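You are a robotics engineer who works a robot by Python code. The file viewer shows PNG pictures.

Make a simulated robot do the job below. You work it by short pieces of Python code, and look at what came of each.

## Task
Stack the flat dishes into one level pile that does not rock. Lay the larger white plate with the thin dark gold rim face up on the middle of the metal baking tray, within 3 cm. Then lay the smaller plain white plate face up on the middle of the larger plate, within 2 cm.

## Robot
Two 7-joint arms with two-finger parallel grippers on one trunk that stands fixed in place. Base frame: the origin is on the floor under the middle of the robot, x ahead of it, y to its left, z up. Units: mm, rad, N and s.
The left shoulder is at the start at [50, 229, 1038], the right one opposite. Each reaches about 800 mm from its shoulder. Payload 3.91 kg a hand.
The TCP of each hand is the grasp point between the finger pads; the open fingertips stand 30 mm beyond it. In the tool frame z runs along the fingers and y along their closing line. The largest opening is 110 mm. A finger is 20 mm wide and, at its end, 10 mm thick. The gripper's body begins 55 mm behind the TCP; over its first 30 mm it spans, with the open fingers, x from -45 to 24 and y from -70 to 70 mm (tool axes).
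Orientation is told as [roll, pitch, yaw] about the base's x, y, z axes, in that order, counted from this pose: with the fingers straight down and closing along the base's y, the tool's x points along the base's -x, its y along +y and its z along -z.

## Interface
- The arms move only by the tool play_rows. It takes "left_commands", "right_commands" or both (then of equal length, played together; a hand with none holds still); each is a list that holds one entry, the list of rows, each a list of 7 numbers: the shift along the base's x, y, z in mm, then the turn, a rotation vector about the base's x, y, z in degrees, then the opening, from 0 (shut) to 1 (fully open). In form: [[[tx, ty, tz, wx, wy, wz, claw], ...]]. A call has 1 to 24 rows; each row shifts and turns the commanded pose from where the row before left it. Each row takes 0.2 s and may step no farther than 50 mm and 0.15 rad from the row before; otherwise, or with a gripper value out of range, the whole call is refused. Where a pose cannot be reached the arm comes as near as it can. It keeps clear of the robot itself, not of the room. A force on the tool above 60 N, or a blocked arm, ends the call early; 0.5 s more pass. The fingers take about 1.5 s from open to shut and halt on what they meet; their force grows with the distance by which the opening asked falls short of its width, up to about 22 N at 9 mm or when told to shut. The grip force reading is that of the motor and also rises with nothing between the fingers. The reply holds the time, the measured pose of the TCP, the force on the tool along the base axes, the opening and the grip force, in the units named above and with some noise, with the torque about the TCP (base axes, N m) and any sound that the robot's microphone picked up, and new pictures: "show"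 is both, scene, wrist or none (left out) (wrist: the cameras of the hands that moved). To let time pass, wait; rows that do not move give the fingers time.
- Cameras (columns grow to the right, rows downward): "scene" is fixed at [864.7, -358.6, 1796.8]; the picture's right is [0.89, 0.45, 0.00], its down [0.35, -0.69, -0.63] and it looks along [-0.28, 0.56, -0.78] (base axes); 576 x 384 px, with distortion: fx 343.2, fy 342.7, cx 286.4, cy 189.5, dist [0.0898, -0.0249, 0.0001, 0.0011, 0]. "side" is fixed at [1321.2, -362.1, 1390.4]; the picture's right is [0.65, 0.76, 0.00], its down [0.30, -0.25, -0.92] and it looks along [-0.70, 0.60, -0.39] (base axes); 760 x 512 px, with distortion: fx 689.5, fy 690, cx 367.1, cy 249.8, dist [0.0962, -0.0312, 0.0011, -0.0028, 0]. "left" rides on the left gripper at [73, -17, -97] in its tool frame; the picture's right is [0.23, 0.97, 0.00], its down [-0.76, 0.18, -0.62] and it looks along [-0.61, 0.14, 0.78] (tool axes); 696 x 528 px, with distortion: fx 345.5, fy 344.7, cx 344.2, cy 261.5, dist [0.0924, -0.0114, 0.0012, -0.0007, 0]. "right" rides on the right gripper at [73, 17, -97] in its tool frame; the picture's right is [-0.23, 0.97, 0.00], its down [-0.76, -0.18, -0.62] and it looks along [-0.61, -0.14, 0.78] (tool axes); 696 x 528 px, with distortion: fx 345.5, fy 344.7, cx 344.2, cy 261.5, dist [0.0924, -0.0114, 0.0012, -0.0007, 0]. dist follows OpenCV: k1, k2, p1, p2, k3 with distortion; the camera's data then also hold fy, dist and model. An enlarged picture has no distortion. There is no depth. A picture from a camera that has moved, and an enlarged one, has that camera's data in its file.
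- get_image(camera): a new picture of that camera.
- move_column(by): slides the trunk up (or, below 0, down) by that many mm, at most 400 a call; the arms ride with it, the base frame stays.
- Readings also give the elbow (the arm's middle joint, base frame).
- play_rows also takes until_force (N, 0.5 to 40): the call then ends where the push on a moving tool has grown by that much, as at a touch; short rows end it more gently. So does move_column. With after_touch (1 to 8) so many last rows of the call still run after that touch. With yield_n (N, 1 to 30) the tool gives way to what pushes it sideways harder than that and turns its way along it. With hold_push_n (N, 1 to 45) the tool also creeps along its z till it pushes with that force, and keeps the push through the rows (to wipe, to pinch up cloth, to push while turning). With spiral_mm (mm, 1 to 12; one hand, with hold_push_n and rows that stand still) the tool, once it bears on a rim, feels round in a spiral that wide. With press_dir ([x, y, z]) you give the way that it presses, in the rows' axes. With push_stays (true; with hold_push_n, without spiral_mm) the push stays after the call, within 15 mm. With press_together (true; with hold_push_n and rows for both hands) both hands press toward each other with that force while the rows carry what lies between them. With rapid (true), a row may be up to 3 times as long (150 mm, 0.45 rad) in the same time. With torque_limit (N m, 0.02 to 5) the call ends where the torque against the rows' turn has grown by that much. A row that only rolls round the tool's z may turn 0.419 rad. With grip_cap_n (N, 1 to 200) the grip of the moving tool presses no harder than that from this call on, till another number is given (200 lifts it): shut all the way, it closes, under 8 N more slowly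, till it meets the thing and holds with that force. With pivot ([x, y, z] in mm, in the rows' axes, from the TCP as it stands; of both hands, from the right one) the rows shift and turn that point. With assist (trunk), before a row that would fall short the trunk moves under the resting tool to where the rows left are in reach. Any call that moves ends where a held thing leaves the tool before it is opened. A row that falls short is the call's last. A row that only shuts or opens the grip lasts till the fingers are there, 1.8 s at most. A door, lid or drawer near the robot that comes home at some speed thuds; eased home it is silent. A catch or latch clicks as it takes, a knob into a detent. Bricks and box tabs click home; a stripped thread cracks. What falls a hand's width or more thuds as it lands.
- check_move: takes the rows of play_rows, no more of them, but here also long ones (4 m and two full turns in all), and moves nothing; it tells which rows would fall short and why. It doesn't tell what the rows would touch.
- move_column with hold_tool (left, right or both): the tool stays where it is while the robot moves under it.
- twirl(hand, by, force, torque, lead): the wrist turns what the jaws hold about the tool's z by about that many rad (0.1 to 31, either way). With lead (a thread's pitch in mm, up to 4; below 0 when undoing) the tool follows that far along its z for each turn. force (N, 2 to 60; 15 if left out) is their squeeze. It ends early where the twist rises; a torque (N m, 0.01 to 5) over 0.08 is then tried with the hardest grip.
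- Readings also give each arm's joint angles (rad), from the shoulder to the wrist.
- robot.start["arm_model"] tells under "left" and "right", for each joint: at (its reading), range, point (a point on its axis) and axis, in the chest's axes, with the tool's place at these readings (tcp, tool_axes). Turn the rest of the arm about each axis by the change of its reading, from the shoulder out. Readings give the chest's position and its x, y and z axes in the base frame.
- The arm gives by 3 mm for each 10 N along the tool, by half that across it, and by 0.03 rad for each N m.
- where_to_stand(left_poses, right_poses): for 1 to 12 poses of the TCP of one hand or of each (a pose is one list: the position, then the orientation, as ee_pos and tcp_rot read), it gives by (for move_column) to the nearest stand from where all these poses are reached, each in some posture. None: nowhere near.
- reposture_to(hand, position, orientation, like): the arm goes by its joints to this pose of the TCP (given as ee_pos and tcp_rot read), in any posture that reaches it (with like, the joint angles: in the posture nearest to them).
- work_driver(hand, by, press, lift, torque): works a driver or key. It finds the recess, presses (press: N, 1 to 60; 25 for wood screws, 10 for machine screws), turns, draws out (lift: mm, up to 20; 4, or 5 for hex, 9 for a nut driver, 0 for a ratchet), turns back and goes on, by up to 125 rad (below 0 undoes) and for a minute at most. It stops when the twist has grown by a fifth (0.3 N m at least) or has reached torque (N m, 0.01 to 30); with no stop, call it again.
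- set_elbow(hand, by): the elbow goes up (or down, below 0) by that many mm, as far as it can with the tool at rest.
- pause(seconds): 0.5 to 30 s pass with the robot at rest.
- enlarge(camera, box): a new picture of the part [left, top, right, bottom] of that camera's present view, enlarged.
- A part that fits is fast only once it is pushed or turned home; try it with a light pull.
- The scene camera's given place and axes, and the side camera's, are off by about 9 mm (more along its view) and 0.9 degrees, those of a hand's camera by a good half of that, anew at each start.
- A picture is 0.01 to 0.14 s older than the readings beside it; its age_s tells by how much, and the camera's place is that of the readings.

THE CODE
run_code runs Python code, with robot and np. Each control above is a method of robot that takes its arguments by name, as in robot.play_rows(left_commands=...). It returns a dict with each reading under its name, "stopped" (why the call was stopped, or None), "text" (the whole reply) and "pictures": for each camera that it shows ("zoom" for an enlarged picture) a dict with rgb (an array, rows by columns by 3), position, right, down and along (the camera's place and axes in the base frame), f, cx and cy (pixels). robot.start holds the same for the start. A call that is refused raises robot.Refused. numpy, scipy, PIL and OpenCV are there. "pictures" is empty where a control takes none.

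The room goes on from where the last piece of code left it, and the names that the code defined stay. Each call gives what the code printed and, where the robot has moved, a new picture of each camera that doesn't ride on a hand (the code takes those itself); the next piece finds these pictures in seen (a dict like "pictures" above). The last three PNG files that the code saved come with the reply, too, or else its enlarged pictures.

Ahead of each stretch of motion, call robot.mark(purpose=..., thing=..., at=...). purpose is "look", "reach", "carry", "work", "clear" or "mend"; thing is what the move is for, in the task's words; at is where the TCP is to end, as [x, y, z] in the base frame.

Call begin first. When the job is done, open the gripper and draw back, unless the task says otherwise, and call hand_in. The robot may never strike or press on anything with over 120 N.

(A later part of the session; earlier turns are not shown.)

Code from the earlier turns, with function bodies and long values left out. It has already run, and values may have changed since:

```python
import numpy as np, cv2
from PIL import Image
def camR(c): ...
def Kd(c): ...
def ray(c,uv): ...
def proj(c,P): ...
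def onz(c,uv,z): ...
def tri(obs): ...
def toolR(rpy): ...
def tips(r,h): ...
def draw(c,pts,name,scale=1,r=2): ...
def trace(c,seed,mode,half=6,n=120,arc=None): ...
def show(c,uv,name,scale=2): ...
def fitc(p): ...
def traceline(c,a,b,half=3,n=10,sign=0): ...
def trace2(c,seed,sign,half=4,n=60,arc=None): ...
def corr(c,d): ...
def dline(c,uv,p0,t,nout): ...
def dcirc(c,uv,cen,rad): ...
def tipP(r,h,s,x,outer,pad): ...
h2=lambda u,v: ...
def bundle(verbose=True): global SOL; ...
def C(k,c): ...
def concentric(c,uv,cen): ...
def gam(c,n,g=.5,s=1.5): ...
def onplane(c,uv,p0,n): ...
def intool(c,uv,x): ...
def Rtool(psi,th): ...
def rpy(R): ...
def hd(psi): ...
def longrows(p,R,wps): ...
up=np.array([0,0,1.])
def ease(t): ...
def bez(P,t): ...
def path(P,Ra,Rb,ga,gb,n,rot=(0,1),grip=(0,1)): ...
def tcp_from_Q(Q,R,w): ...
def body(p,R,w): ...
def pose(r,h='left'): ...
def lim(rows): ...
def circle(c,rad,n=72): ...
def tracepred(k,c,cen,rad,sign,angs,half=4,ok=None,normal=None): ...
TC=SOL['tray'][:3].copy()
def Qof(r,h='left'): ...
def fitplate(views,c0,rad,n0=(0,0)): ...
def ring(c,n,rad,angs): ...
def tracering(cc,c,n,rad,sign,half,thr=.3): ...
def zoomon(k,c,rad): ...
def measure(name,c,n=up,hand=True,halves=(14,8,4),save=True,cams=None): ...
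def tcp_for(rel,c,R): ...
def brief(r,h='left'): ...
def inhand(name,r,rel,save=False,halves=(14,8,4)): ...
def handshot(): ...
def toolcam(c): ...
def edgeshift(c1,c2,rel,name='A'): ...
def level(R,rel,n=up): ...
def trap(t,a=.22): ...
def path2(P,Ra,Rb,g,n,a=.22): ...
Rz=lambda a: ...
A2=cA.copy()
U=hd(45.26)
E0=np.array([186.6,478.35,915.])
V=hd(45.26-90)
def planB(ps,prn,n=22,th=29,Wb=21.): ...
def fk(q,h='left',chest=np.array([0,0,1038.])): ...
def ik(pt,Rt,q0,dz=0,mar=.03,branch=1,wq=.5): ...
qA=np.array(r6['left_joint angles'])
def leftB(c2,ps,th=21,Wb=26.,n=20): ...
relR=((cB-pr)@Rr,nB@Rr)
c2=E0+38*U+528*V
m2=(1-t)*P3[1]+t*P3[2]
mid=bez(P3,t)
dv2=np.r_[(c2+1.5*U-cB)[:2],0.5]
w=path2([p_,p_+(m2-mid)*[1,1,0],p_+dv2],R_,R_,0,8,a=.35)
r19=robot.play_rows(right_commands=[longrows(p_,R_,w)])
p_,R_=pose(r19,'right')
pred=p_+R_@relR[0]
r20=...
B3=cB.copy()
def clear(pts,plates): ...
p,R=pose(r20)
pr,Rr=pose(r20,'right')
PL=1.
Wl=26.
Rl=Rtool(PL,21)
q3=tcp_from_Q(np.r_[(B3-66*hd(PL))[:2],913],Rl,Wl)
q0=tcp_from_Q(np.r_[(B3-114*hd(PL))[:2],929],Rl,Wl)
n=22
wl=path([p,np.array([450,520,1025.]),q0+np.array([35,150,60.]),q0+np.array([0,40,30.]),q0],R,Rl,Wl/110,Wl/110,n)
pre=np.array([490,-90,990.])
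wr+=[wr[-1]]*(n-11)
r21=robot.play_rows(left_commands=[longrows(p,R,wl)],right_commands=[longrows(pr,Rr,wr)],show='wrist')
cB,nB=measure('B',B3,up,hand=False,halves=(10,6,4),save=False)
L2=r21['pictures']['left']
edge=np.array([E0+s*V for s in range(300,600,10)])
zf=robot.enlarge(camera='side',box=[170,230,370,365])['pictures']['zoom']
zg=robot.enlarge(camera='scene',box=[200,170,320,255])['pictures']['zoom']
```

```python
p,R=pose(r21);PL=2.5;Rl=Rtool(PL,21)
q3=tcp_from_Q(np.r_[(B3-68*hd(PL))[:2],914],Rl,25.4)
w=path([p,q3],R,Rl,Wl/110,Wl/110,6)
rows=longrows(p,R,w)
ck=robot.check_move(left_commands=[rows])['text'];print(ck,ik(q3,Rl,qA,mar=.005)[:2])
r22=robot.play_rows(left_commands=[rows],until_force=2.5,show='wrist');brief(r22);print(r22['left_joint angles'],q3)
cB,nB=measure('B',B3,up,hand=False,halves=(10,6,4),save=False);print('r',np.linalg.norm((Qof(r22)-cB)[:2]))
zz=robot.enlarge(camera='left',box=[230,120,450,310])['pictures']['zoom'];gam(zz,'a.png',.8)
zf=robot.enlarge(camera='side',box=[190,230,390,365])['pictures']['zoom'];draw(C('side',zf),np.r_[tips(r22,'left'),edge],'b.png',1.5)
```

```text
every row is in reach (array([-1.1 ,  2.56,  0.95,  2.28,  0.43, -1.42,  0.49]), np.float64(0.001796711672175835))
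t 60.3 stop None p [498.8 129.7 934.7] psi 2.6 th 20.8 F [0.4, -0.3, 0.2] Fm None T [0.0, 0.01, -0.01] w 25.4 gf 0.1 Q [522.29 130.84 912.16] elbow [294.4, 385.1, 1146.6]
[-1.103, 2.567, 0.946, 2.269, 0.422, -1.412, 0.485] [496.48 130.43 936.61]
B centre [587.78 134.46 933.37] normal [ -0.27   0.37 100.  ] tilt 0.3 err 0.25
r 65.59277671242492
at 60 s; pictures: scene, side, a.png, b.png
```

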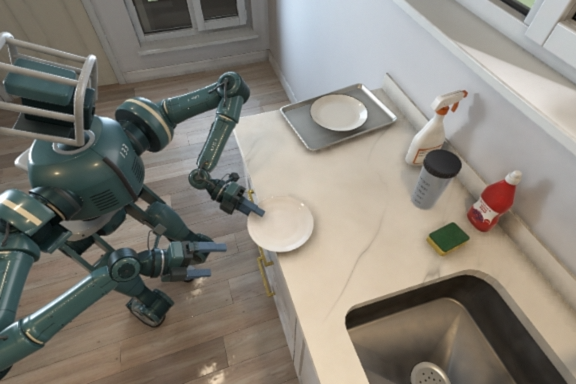

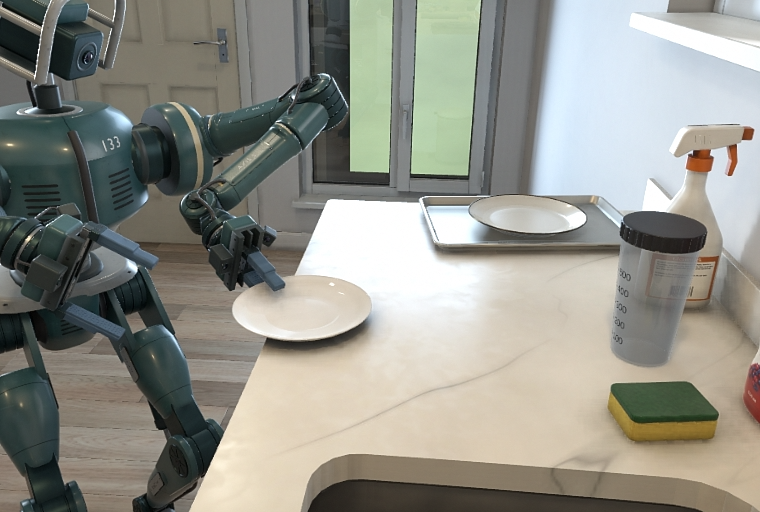

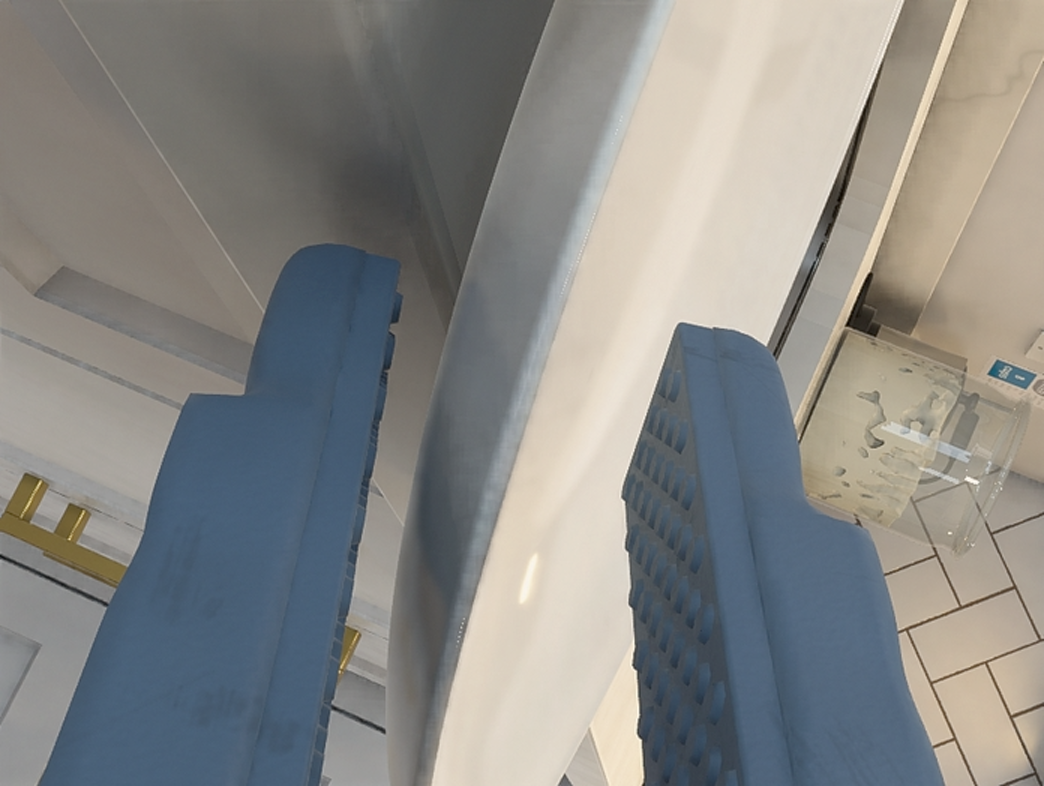

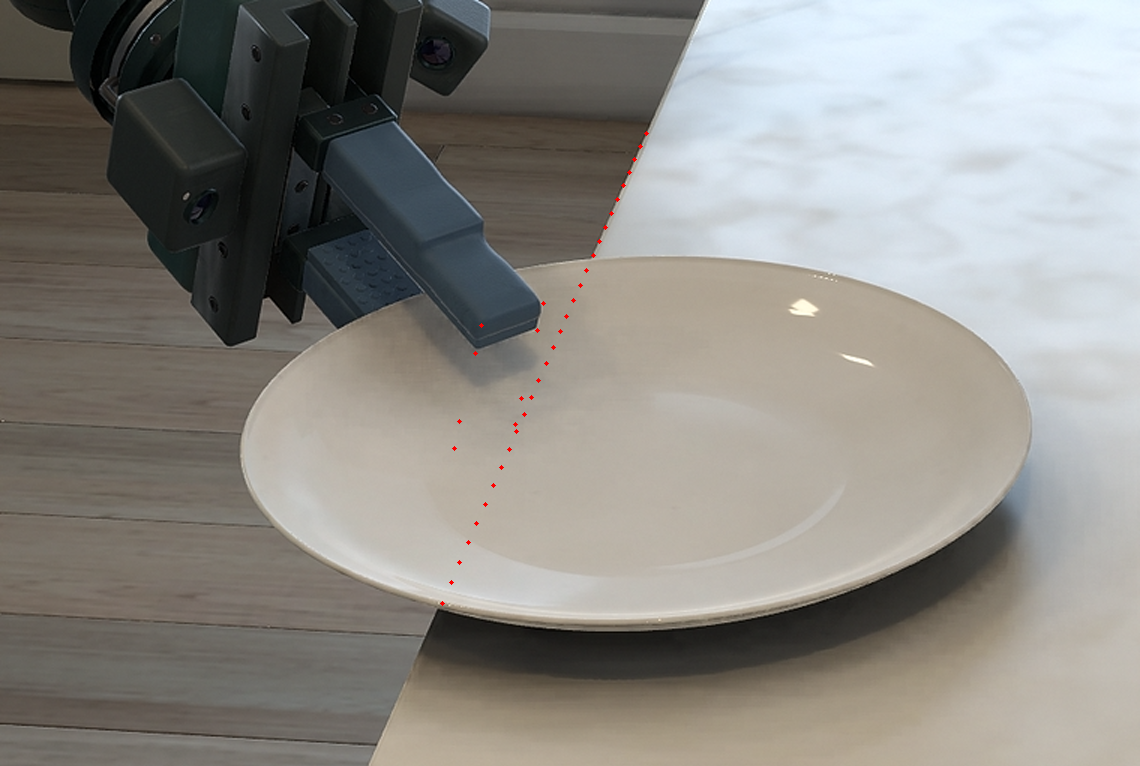

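```python
rows=[[-2,0,2,0,0,0,22/110],[0,0,0.5,0,0,0,17/110],[0,0,0,0,0,0,12.5/110]]+[[0]*7]*3
r23=robot.play_rows(left_commands=[rows]);brief(r23)
cB,nB=measure('B',B3+4*up,up,hand=False,halves=(24,16,10,6,4))
p,R=pose(r23);relB=((cB-p)@R,nB@R)
def showrel(rel,rad):
    e=-rel[0]+rel[1]*(rel[0]@rel[1]);e/=np.linalg.norm(e);print('  rel',rel[0],'n',rel[1]*100,'angle %.1f'%np.degrees(np.arctan2(-rel[1][2],rel[1][1])),'rim in tool',rel[0]+rad*e)
showrel(relB,98.07)
zb1=robot.enlarge(camera='left',box=[270,140,430,280])['pictures']['zoom'];gam(zb1,'c.png',.8)
```

```text
t 62.5 stop None p [497.  129.9 938. ] psi 2.4 th 21.4 F [0.1, 0.7, 0.6] Fm [-0.08, -0.15, -0.32] T [-0.01, 0.29, -0.01] w 5.1 gf 21.8 Q [523.99 131.03 924.7 ] elbow [294.9, 386.8, 1150.0]
B centre [589.88 133.54 937.26] normal [ 3.1  -1.24 99.94] tilt 1.9 err 0.25
  rel [-0.24 33.16 86.84] n [ -1.37  94.19 -33.56] angle 19.6 rim in tool [-0.02  0.25 -5.55]
at 63 s; pictures: scene, side, a.png, b.png, c.png
```

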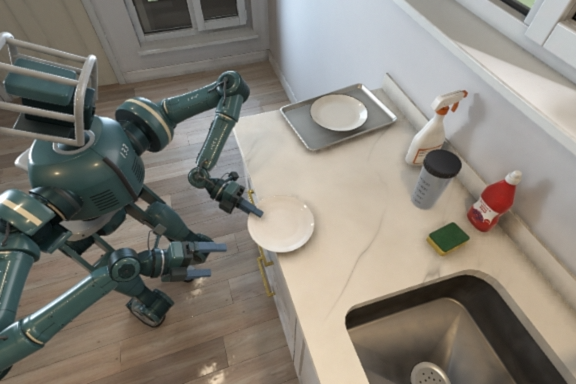

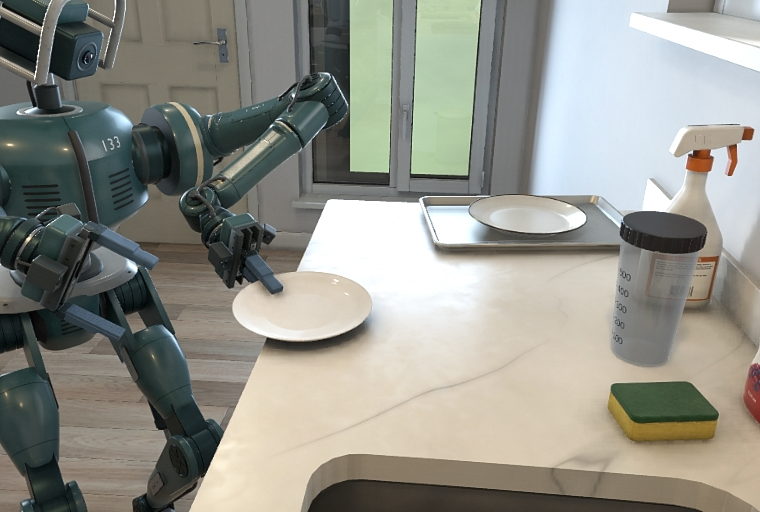

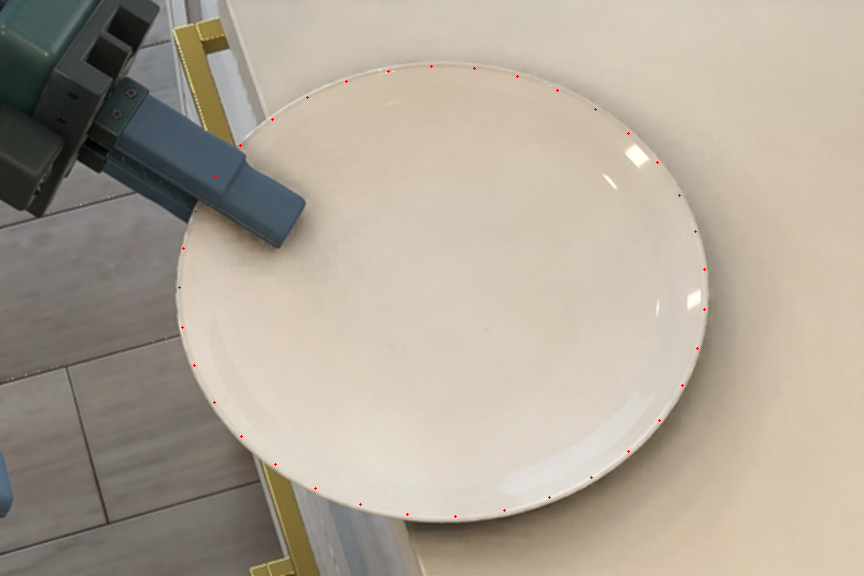

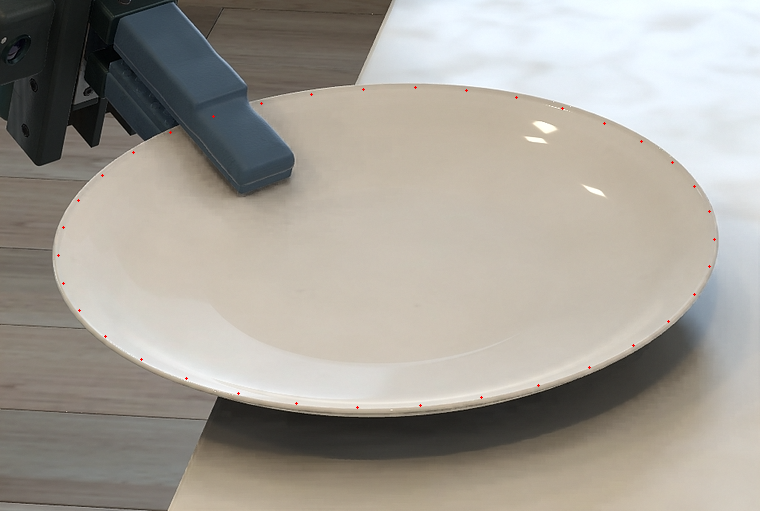

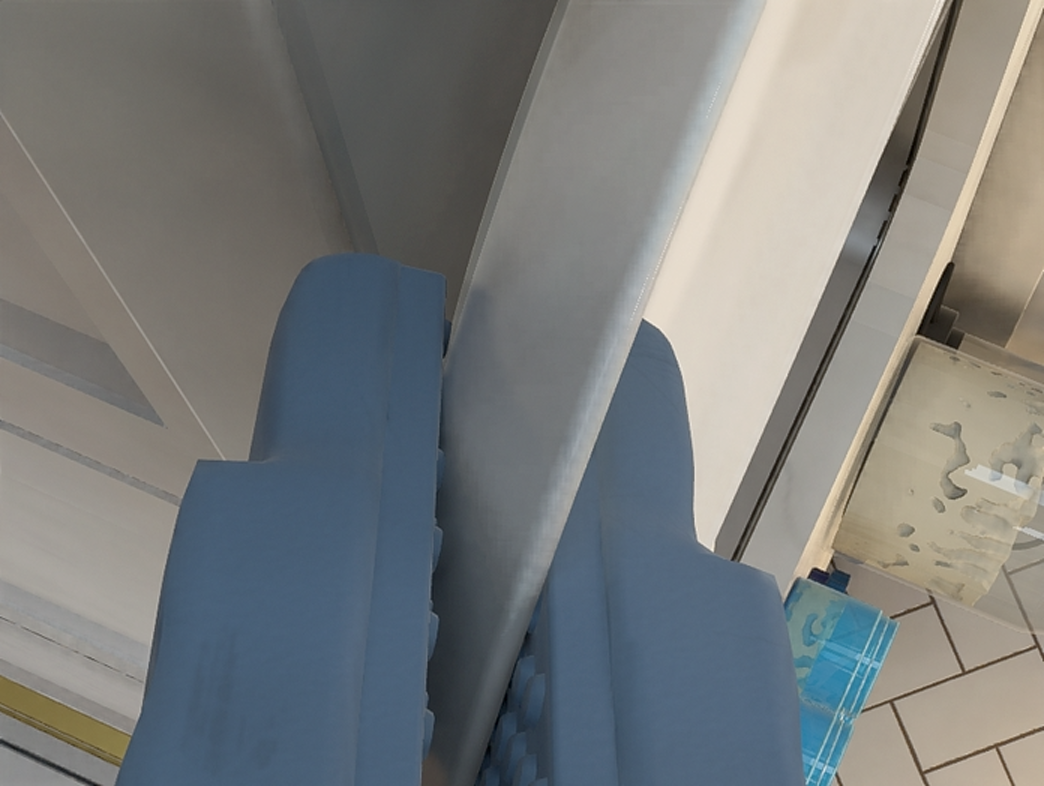

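```python
def ntilt(phi,ps): return np.cos(np.radians(phi))*up+np.sin(np.radians(phi))*hd(ps)
R2=level(Rz(1.5)@R,relB,ntilt(2,4))
pe=p+np.array([28,55,22.])
w=path2([p,p+np.array([0,1,11.]),p+np.array([22,22,17.]),pe],R,R2,0,11,a=.35)
print([clear(body(q,Q,5),[])[0] for q,Q,g in w],lim(longrows(p,R,w)))
ck=robot.check_move(left_commands=[longrows(p,R,w)])['text'];print(ck)
Rf=level(Rz(19)@R,relB,ntilt(6,21.4));pf=tcp_for(relB,np.r_[A2[:2],949],Rf)
if ck.startswith('every'):
    robot.mark(purpose='carry',thing='smaller plain white plate',at=[float(v) for v in pf])
    r24=robot.play_rows(left_commands=[longrows(p,R,w)]);brief(r24)
    p,R=pose(r24);cB,nB=measure('B',p+R@relB[0],R@relB[1],hand=False,halves=(16,10,6,4),save=False);relB2=((cB-p)@R,nB@R);showrel(relB2,98.07)
    zb2=robot.enlarge(camera='left',box=[270,140,430,280])['pictures']['zoom']
    Image.fromarray((255*(np.hstack([zb1['rgb'],zb2['rgb']])/255.)**.8).astype(np.uint8)).save('d.png')
```

```text
[5, 5, 8, 12, 14, 17, 19, 20, 16, 15, 15] (11, np.float64(9.6), np.float64(0.004))
every row is in reach
t 65.1 stop None p [524.2 185.3 959.9] psi 3.7 th 21.4 F [0.0, -1.1, -3.2] Fm None T [-0.03, 0.31, -0.01] w 5.1 gf 22.0 Q [551.16 187.01 946.6 ] elbow [254.8, 434.5, 1149.1]
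B centre [617.39 190.49 961.29] normal [ 1.86  0.87 99.98] tilt 1.2 err 0.33
  rel [-1.53 35.26 86.42] n [ -0.96  93.81 -34.62] angle 20.3 rim in tool [ 0.05  1.32 -5.58]
at 65 s; pictures: scene, side, d.png
```

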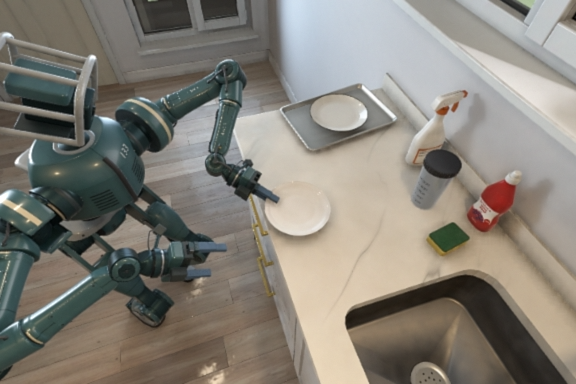

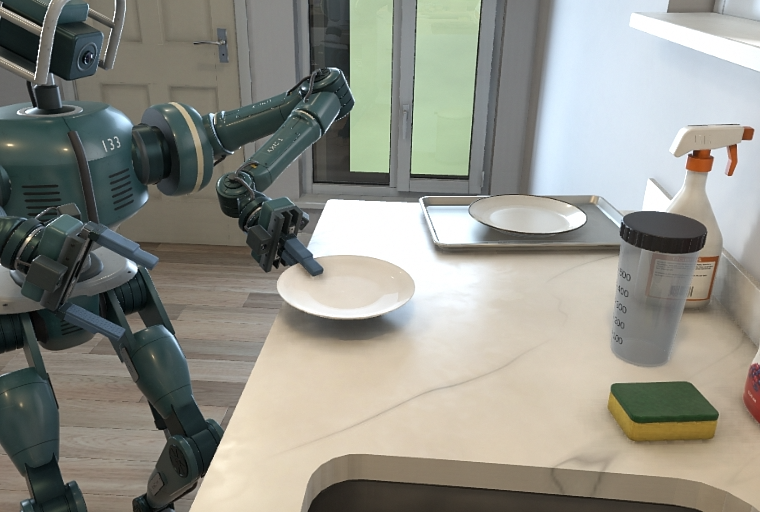

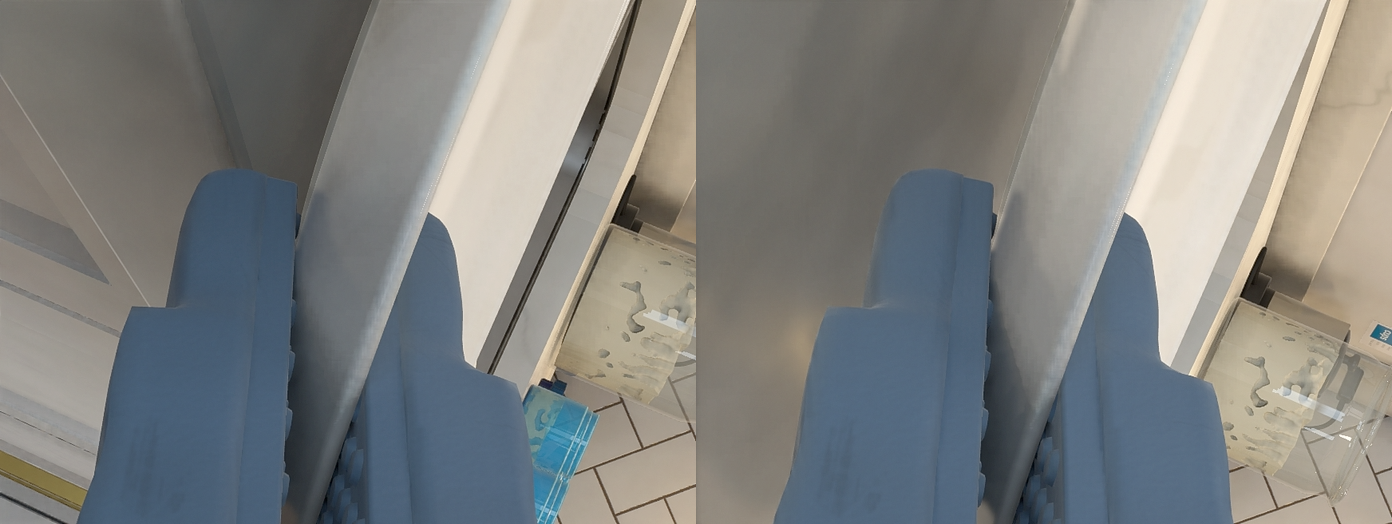

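```python
relm=((relB[0]+relB2[0])/2,(relB[1]+relB2[1])/np.linalg.norm(relB[1]+relB2[1]))
R2=level(Rz(21.4-3.7)@R,relm,ntilt(3,21.4))
pe=tcp_for(relm,np.r_[A2[:2],975],R2)
w=path2([p,p+np.array([5,130,20.]),pe+np.array([45,-200,2.]),pe],R,R2,0,24,a=.18)
def withB(q,Q):
    c=q+Q@relm[0];n=Q@relm[1];return np.r_[body(q,Q,5),ring(c-18*n,n,56,range(0,360,20)),ring(c-2*n,n,99,range(0,360,20))]
print([clear(withB(q,Q),[(A2,113)]) for q,Q,g in w],lim(longrows(p,R,w)))
ck=robot.check_move(left_commands=[longrows(p,R,w)])['text'];print(ck)
mc=min(min(clear(withB(q,Q),[(A2,113)])) for q,Q,g in w)
if ck.startswith('every') and mc>=9:
    r25=robot.play_rows(left_commands=[longrows(p,R,w)]);brief(r25)
    p,R=pose(r25);cB,nB=measure('B',p+R@relm[0],R@relm[1],hand=False,halves=(10,6,4));relB3=((cB-p)@R,nB@R);showrel(relB3,98.07)
    zb3=robot.enlarge(camera='left',box=[270,140,430,280])['pictures']['zoom']
    Image.fromarray((255*(np.hstack([zb2['rgb'],zb3['rgb']])/255.)**.8).astype(np.uint8)).save('d.png')
```

```text
[[15, 125, 286], [14, 121, 279], [15, 113, 264], [18, 100, 241], [21, 87, 217], [23, 74, 192], [25, 62, 167], [27, 51, 142], [28, 44, 118], [29, 41, 94], [30, 31, 70], [30, 27, 49], [31, 23, 33], [31, 23, 29], [32, 24, 16], [32, 24, 13], [32, 16, 13], [32, 16, 12], [32, 16, 11], [32, 16, 11], [31, 15, 11], [31, 15, 11], [31, 15, 10], [31, 15, 10]] (24, np.float64(24.0), np.float64(0.016))
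every row is in reach
t 70.4 stop None p [468.1 649.9 974.9] psi 21.7 th 22.7 F [-0.4, 0.7, -2.7] Fm None T [-0.1, 0.27, -0.02] w 5.0 gf 22.0 Q [492.93 659.76 961.03] elbow [20.9, 529.1, 964.9]
B centre [555.72 684.94 974.82] normal [ 4.16  1.52 99.9 ] tilt 2.5 err 0.50
  rel [-0.22 36.31 87.1 ] n [ -1.04  93.88 -34.43] angle 20.1 rim in tool [-0.04  2.55 -4.97]
at 70 s; pictures: scene, side, a.png, b.png, d.png
```

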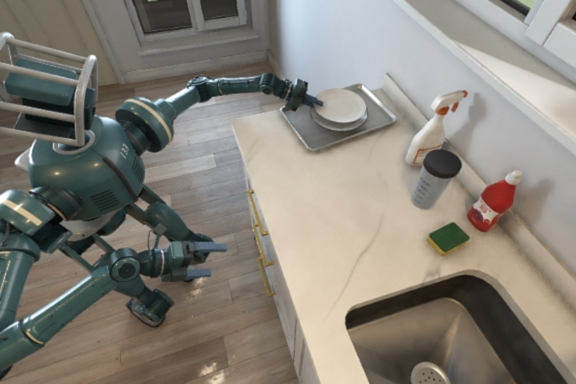

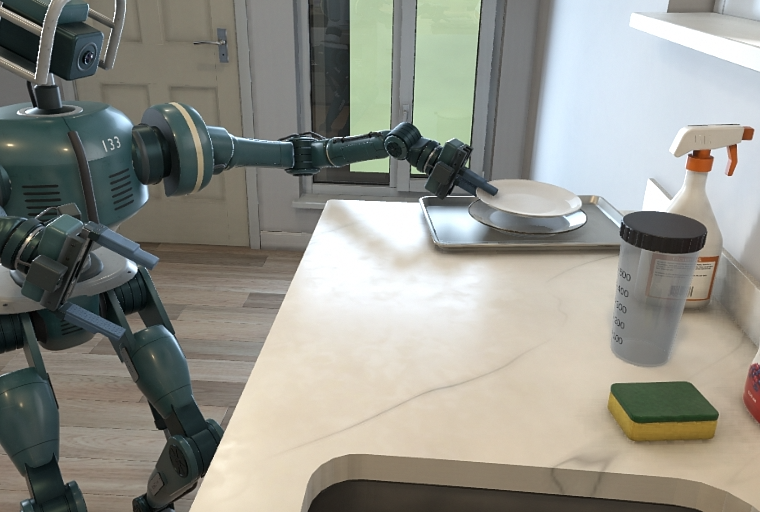

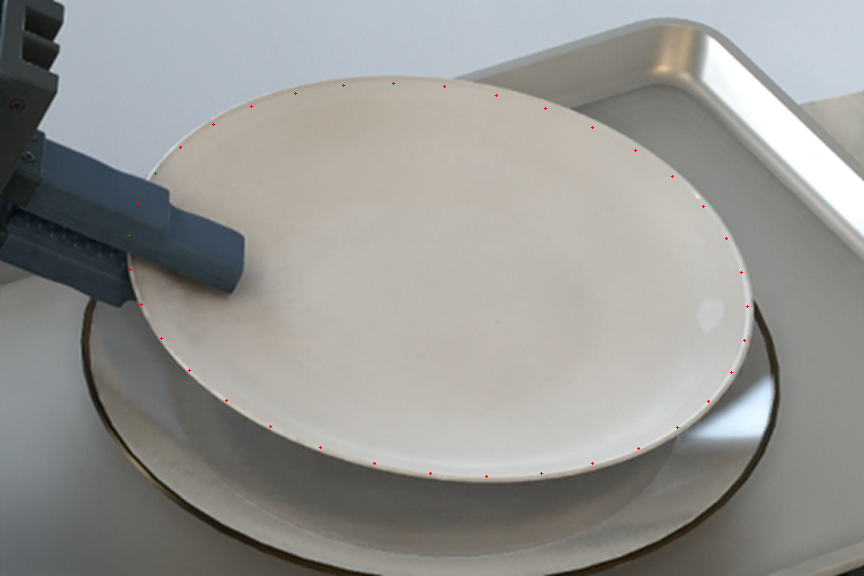

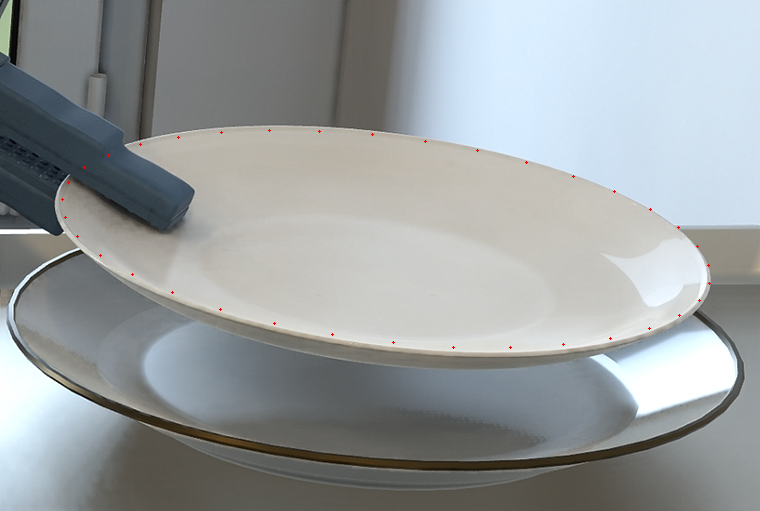

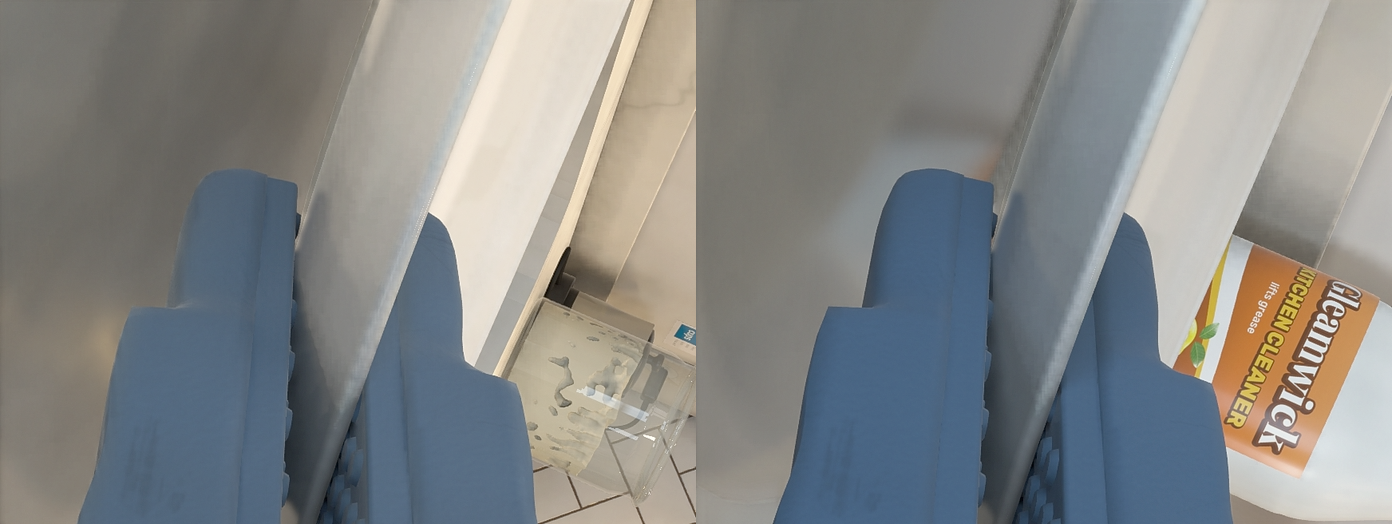

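```python
p,R=pose(r25);PS=21.6
R2=level(R,relB3,ntilt(6.5,PS))
pe=tcp_for(relB3,np.r_[A2[:2],948.]+1.5*hd(PS),R2)
w=path([p,pe+7*up],R,R2,0,0,4)+[(pe+k*up,R2,0) for k in(4.5,2,0)]
print(robot.check_move(left_commands=[longrows(p,R,w)])['text'])
r26=robot.play_rows(left_commands=[longrows(p,R,w)],until_force=2);brief(r26)
p,R=pose(r26);cB,nB=measure('B',p+R@relB3[0],R@relB3[1],hand=False,halves=(8,6,4))
zf=robot.enlarge(camera='side',box=[420,150,600,260])['pictures']['zoom'];gam(zf,'b.png',.7)
zz=robot.enlarge(camera='left',box=[220,100,460,340])['pictures']['zoom'];gam(zz,'c.png',.8)
```

```text
every row is in reach
t 72.1 stop None p [469.5 654.2 956.4] psi 21.6 th 26.8 F [-0.1, 0.6, -3.0] Fm None T [-0.1, 0.25, 0.02] w 4.8 gf 22.5 Q [493.39 663.66 940.73] elbow [26.2, 532.4, 972.5]
B centre [557.21 688.17 950.91] normal [ 8.2   2.73 99.63] tilt 5.0 err 0.38
at 72 s; pictures: scene, side, a.png, b.png, c.png
```

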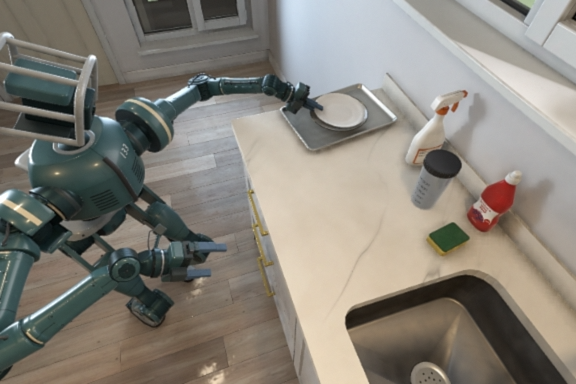

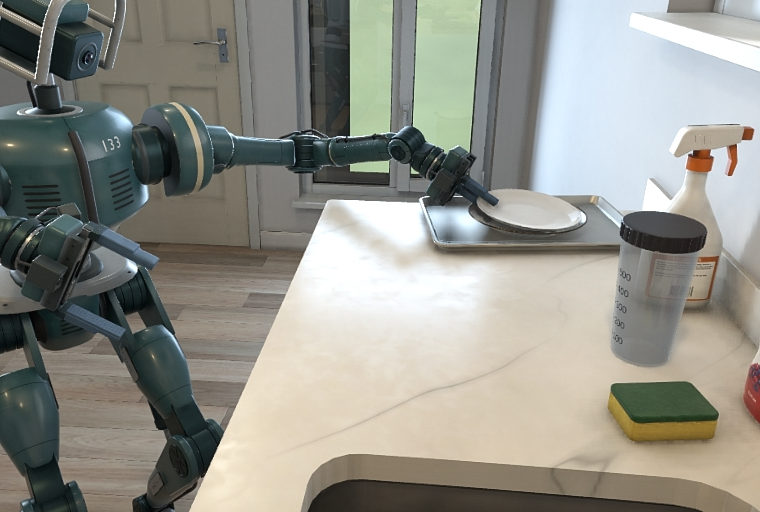

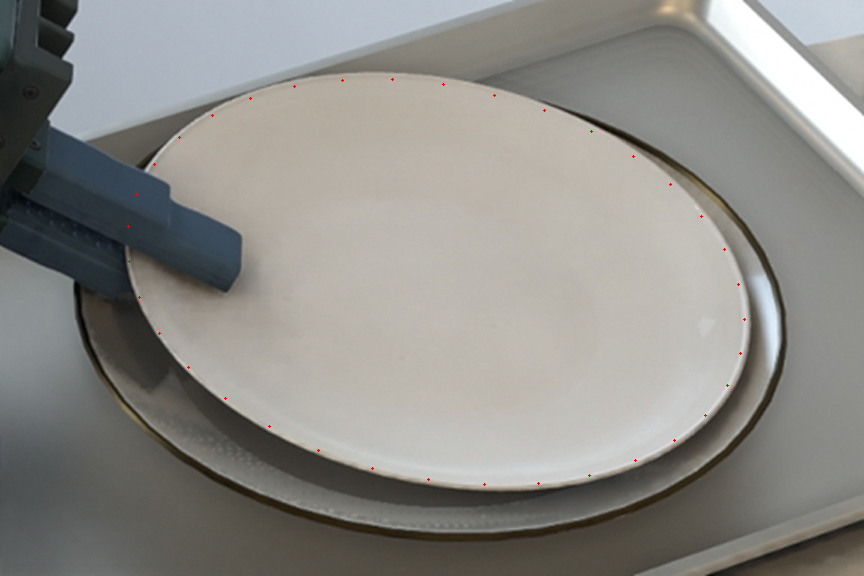

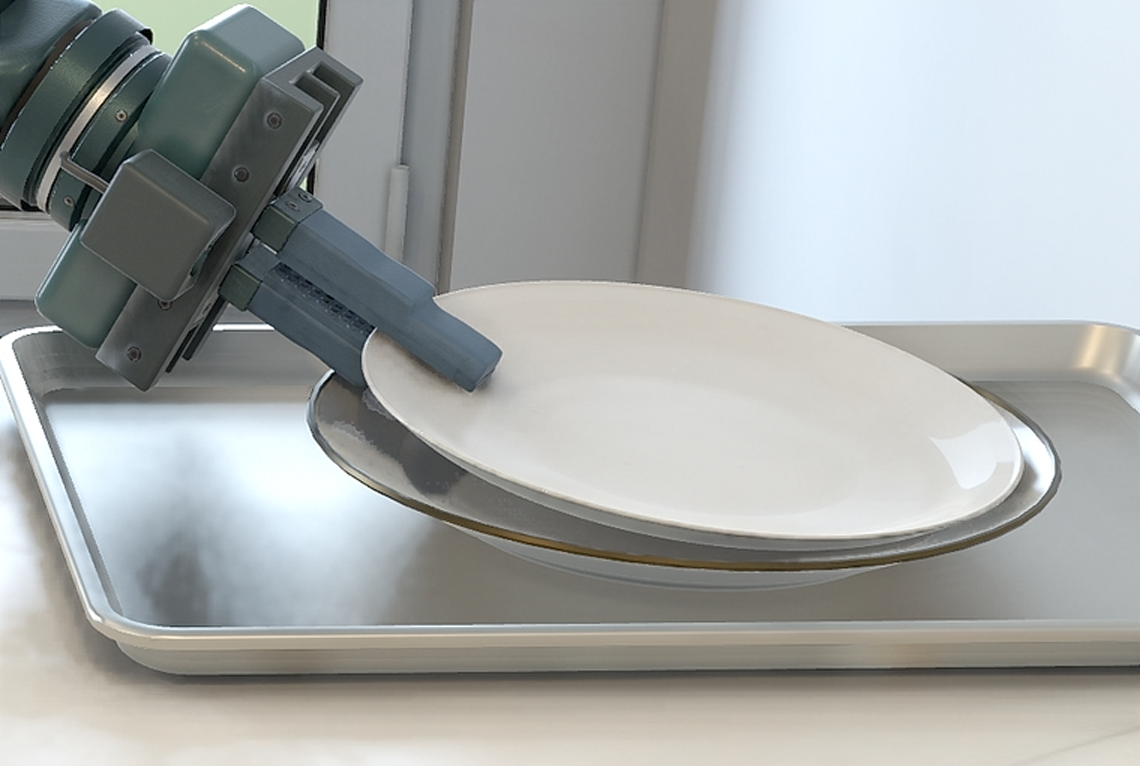

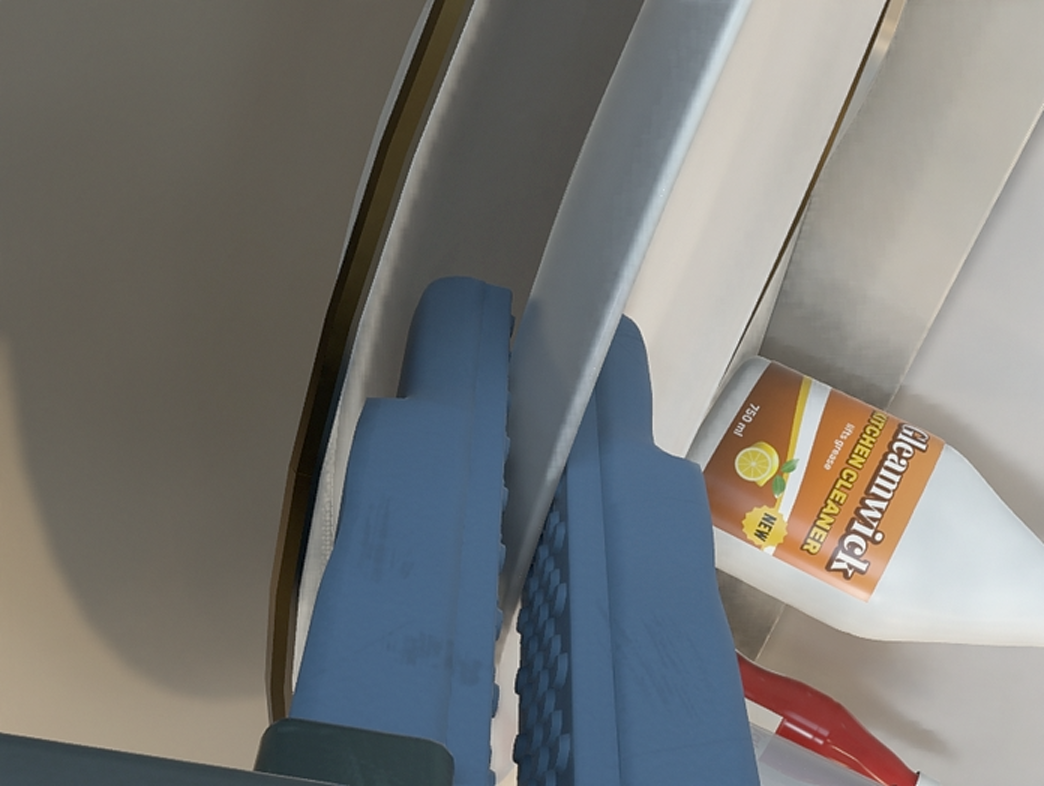

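```python
p,R=pose(r26);y=R[:,1];z=R[:,2]
g=12.5/110
w=[(p+1.0*hd(PS),R,8.5/110),(p+1.0*y+1.0*hd(PS),R,g)]
w+=[w[-1]]*2
q=w[-1][0]
w+=path([q,q-17*z],R,R,g,g,5)
robot.mark(purpose='clear',thing='smaller plain white plate',at=[float(v) for v in p-110*hd(PS)+110*up])
r27=robot.play_rows(left_commands=[longrows(p,R,w)]);brief(r27)
cB,nB=measure('B',cB-3*up-2*hd(PS),nB,hand=False,halves=(14,10,6,4))
zf=robot.enlarge(camera='side',box=[420,150,600,260])['pictures']['zoom'];gam(zf,'b.png',.7)
zz=robot.enlarge(camera='left',box=[220,100,460,340])['pictures']['zoom'];gam(zz,'c.png',.8)
```

```text
t 74.2 stop None p [458.5 649.8 965.9] psi 21.7 th 26.5 F [0.3, 0.3, -1.0] Fm None T [0.02, 0.02, 0.01] w 12.6 gf 0.7 Q [480.86 658.62 946.87] elbow [17.4, 528.4, 959.8]
B centre [551.85 685.98 951.74] normal [ 8.4   4.3  99.55] tilt 5.4 err 0.44
at 74 s; pictures: scene, side, a.png, b.png, c.png
```

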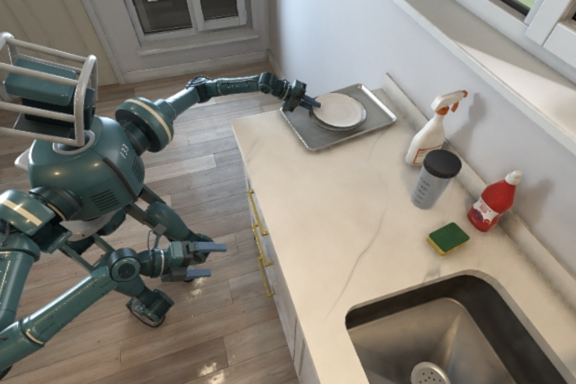

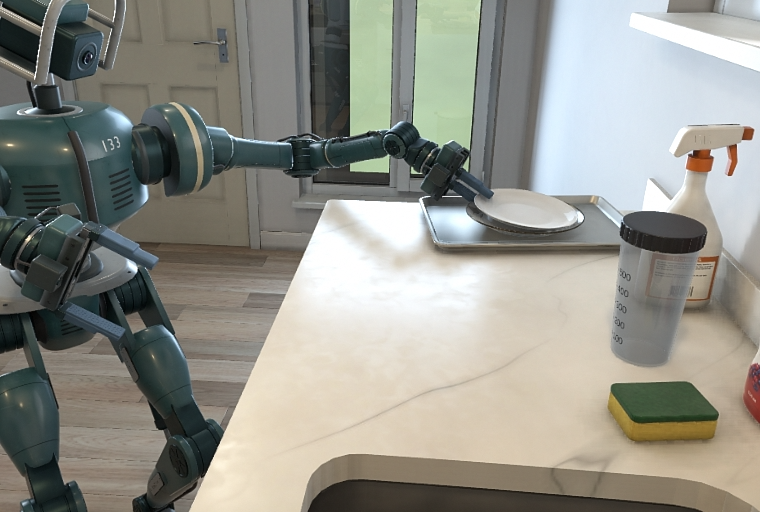

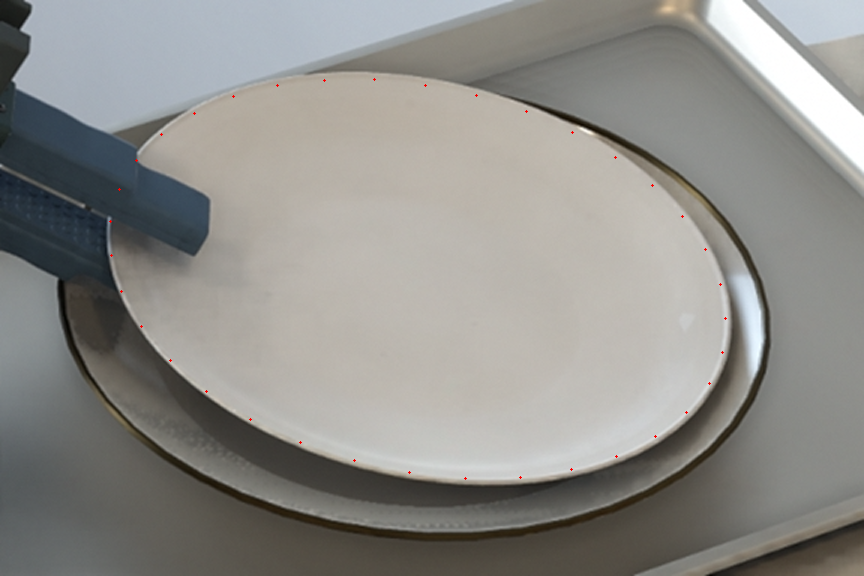

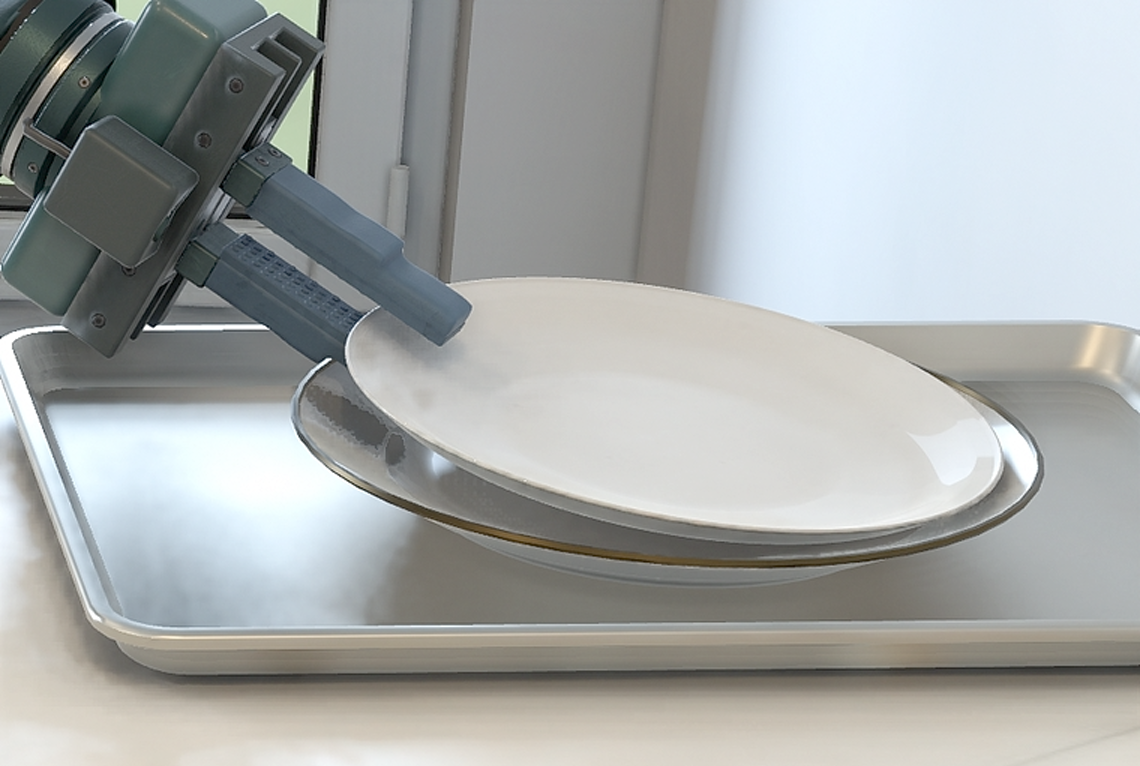

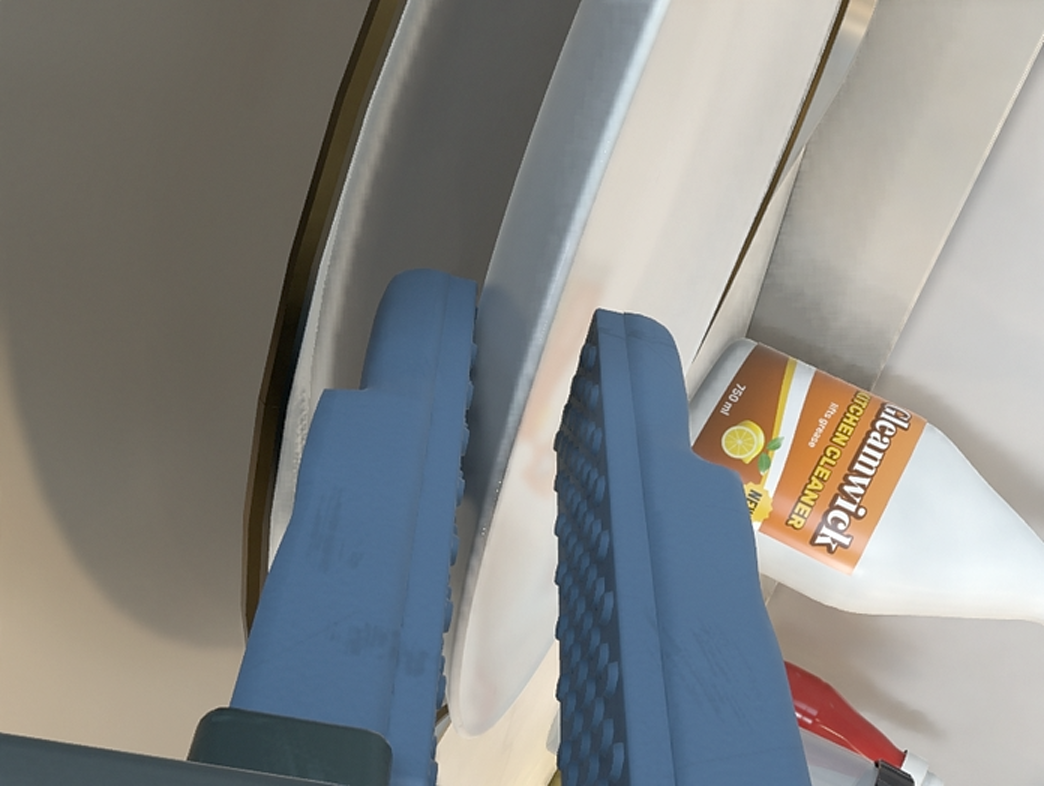

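```python
p,R=pose(r27);y=R[:,1];z=R[:,2]
w=[(p-a*z+b*y,R,g) for a,b in((3,0),(7,0),(11,-1.5),(15,-3.3),(19,-4.5),(22,-4.8),(25,-4.8),(29,-4.8),(35,-4),(43,-1),(50,3),(53,5))]
r28=robot.play_rows(left_commands=[longrows(p,R,w)]);brief(r28)
cA,nA=measure('A',A2-5*hd(PS),up,hand=False,halves=(12,8,4),save=False)
cB,nB=measure('B',np.r_[cB[:2],945]-2*hd(PS),up,hand=False,halves=(14,10,6,4))
zf=robot.enlarge(camera='side',box=[420,150,600,260])['pictures']['zoom'];gam(zf,'b.png',.7)
gam(handshot(),'c.png',.8)
```

```text
t 77.7 stop None p [415.  632.4 991.7] psi 21.7 th 26.4 F [-1.3, -0.4, 0.3] Fm None T [0.0, -0.04, 0.01] w 12.8 gf 0.0 Q [437.34 641.24 972.63] elbow [-5.5, 515.9, 937.5]
A centre [551.89 681.76 943.77] normal [ 1.52 -1.14 99.98] tilt 1.1 err 0.51
B centre [548.86 686.53 946.74] normal [ -0.31   0.22 100.  ] tilt 0.2 err 0.33
at 78 s; pictures: scene, side, a.png, b.png, c.png
```

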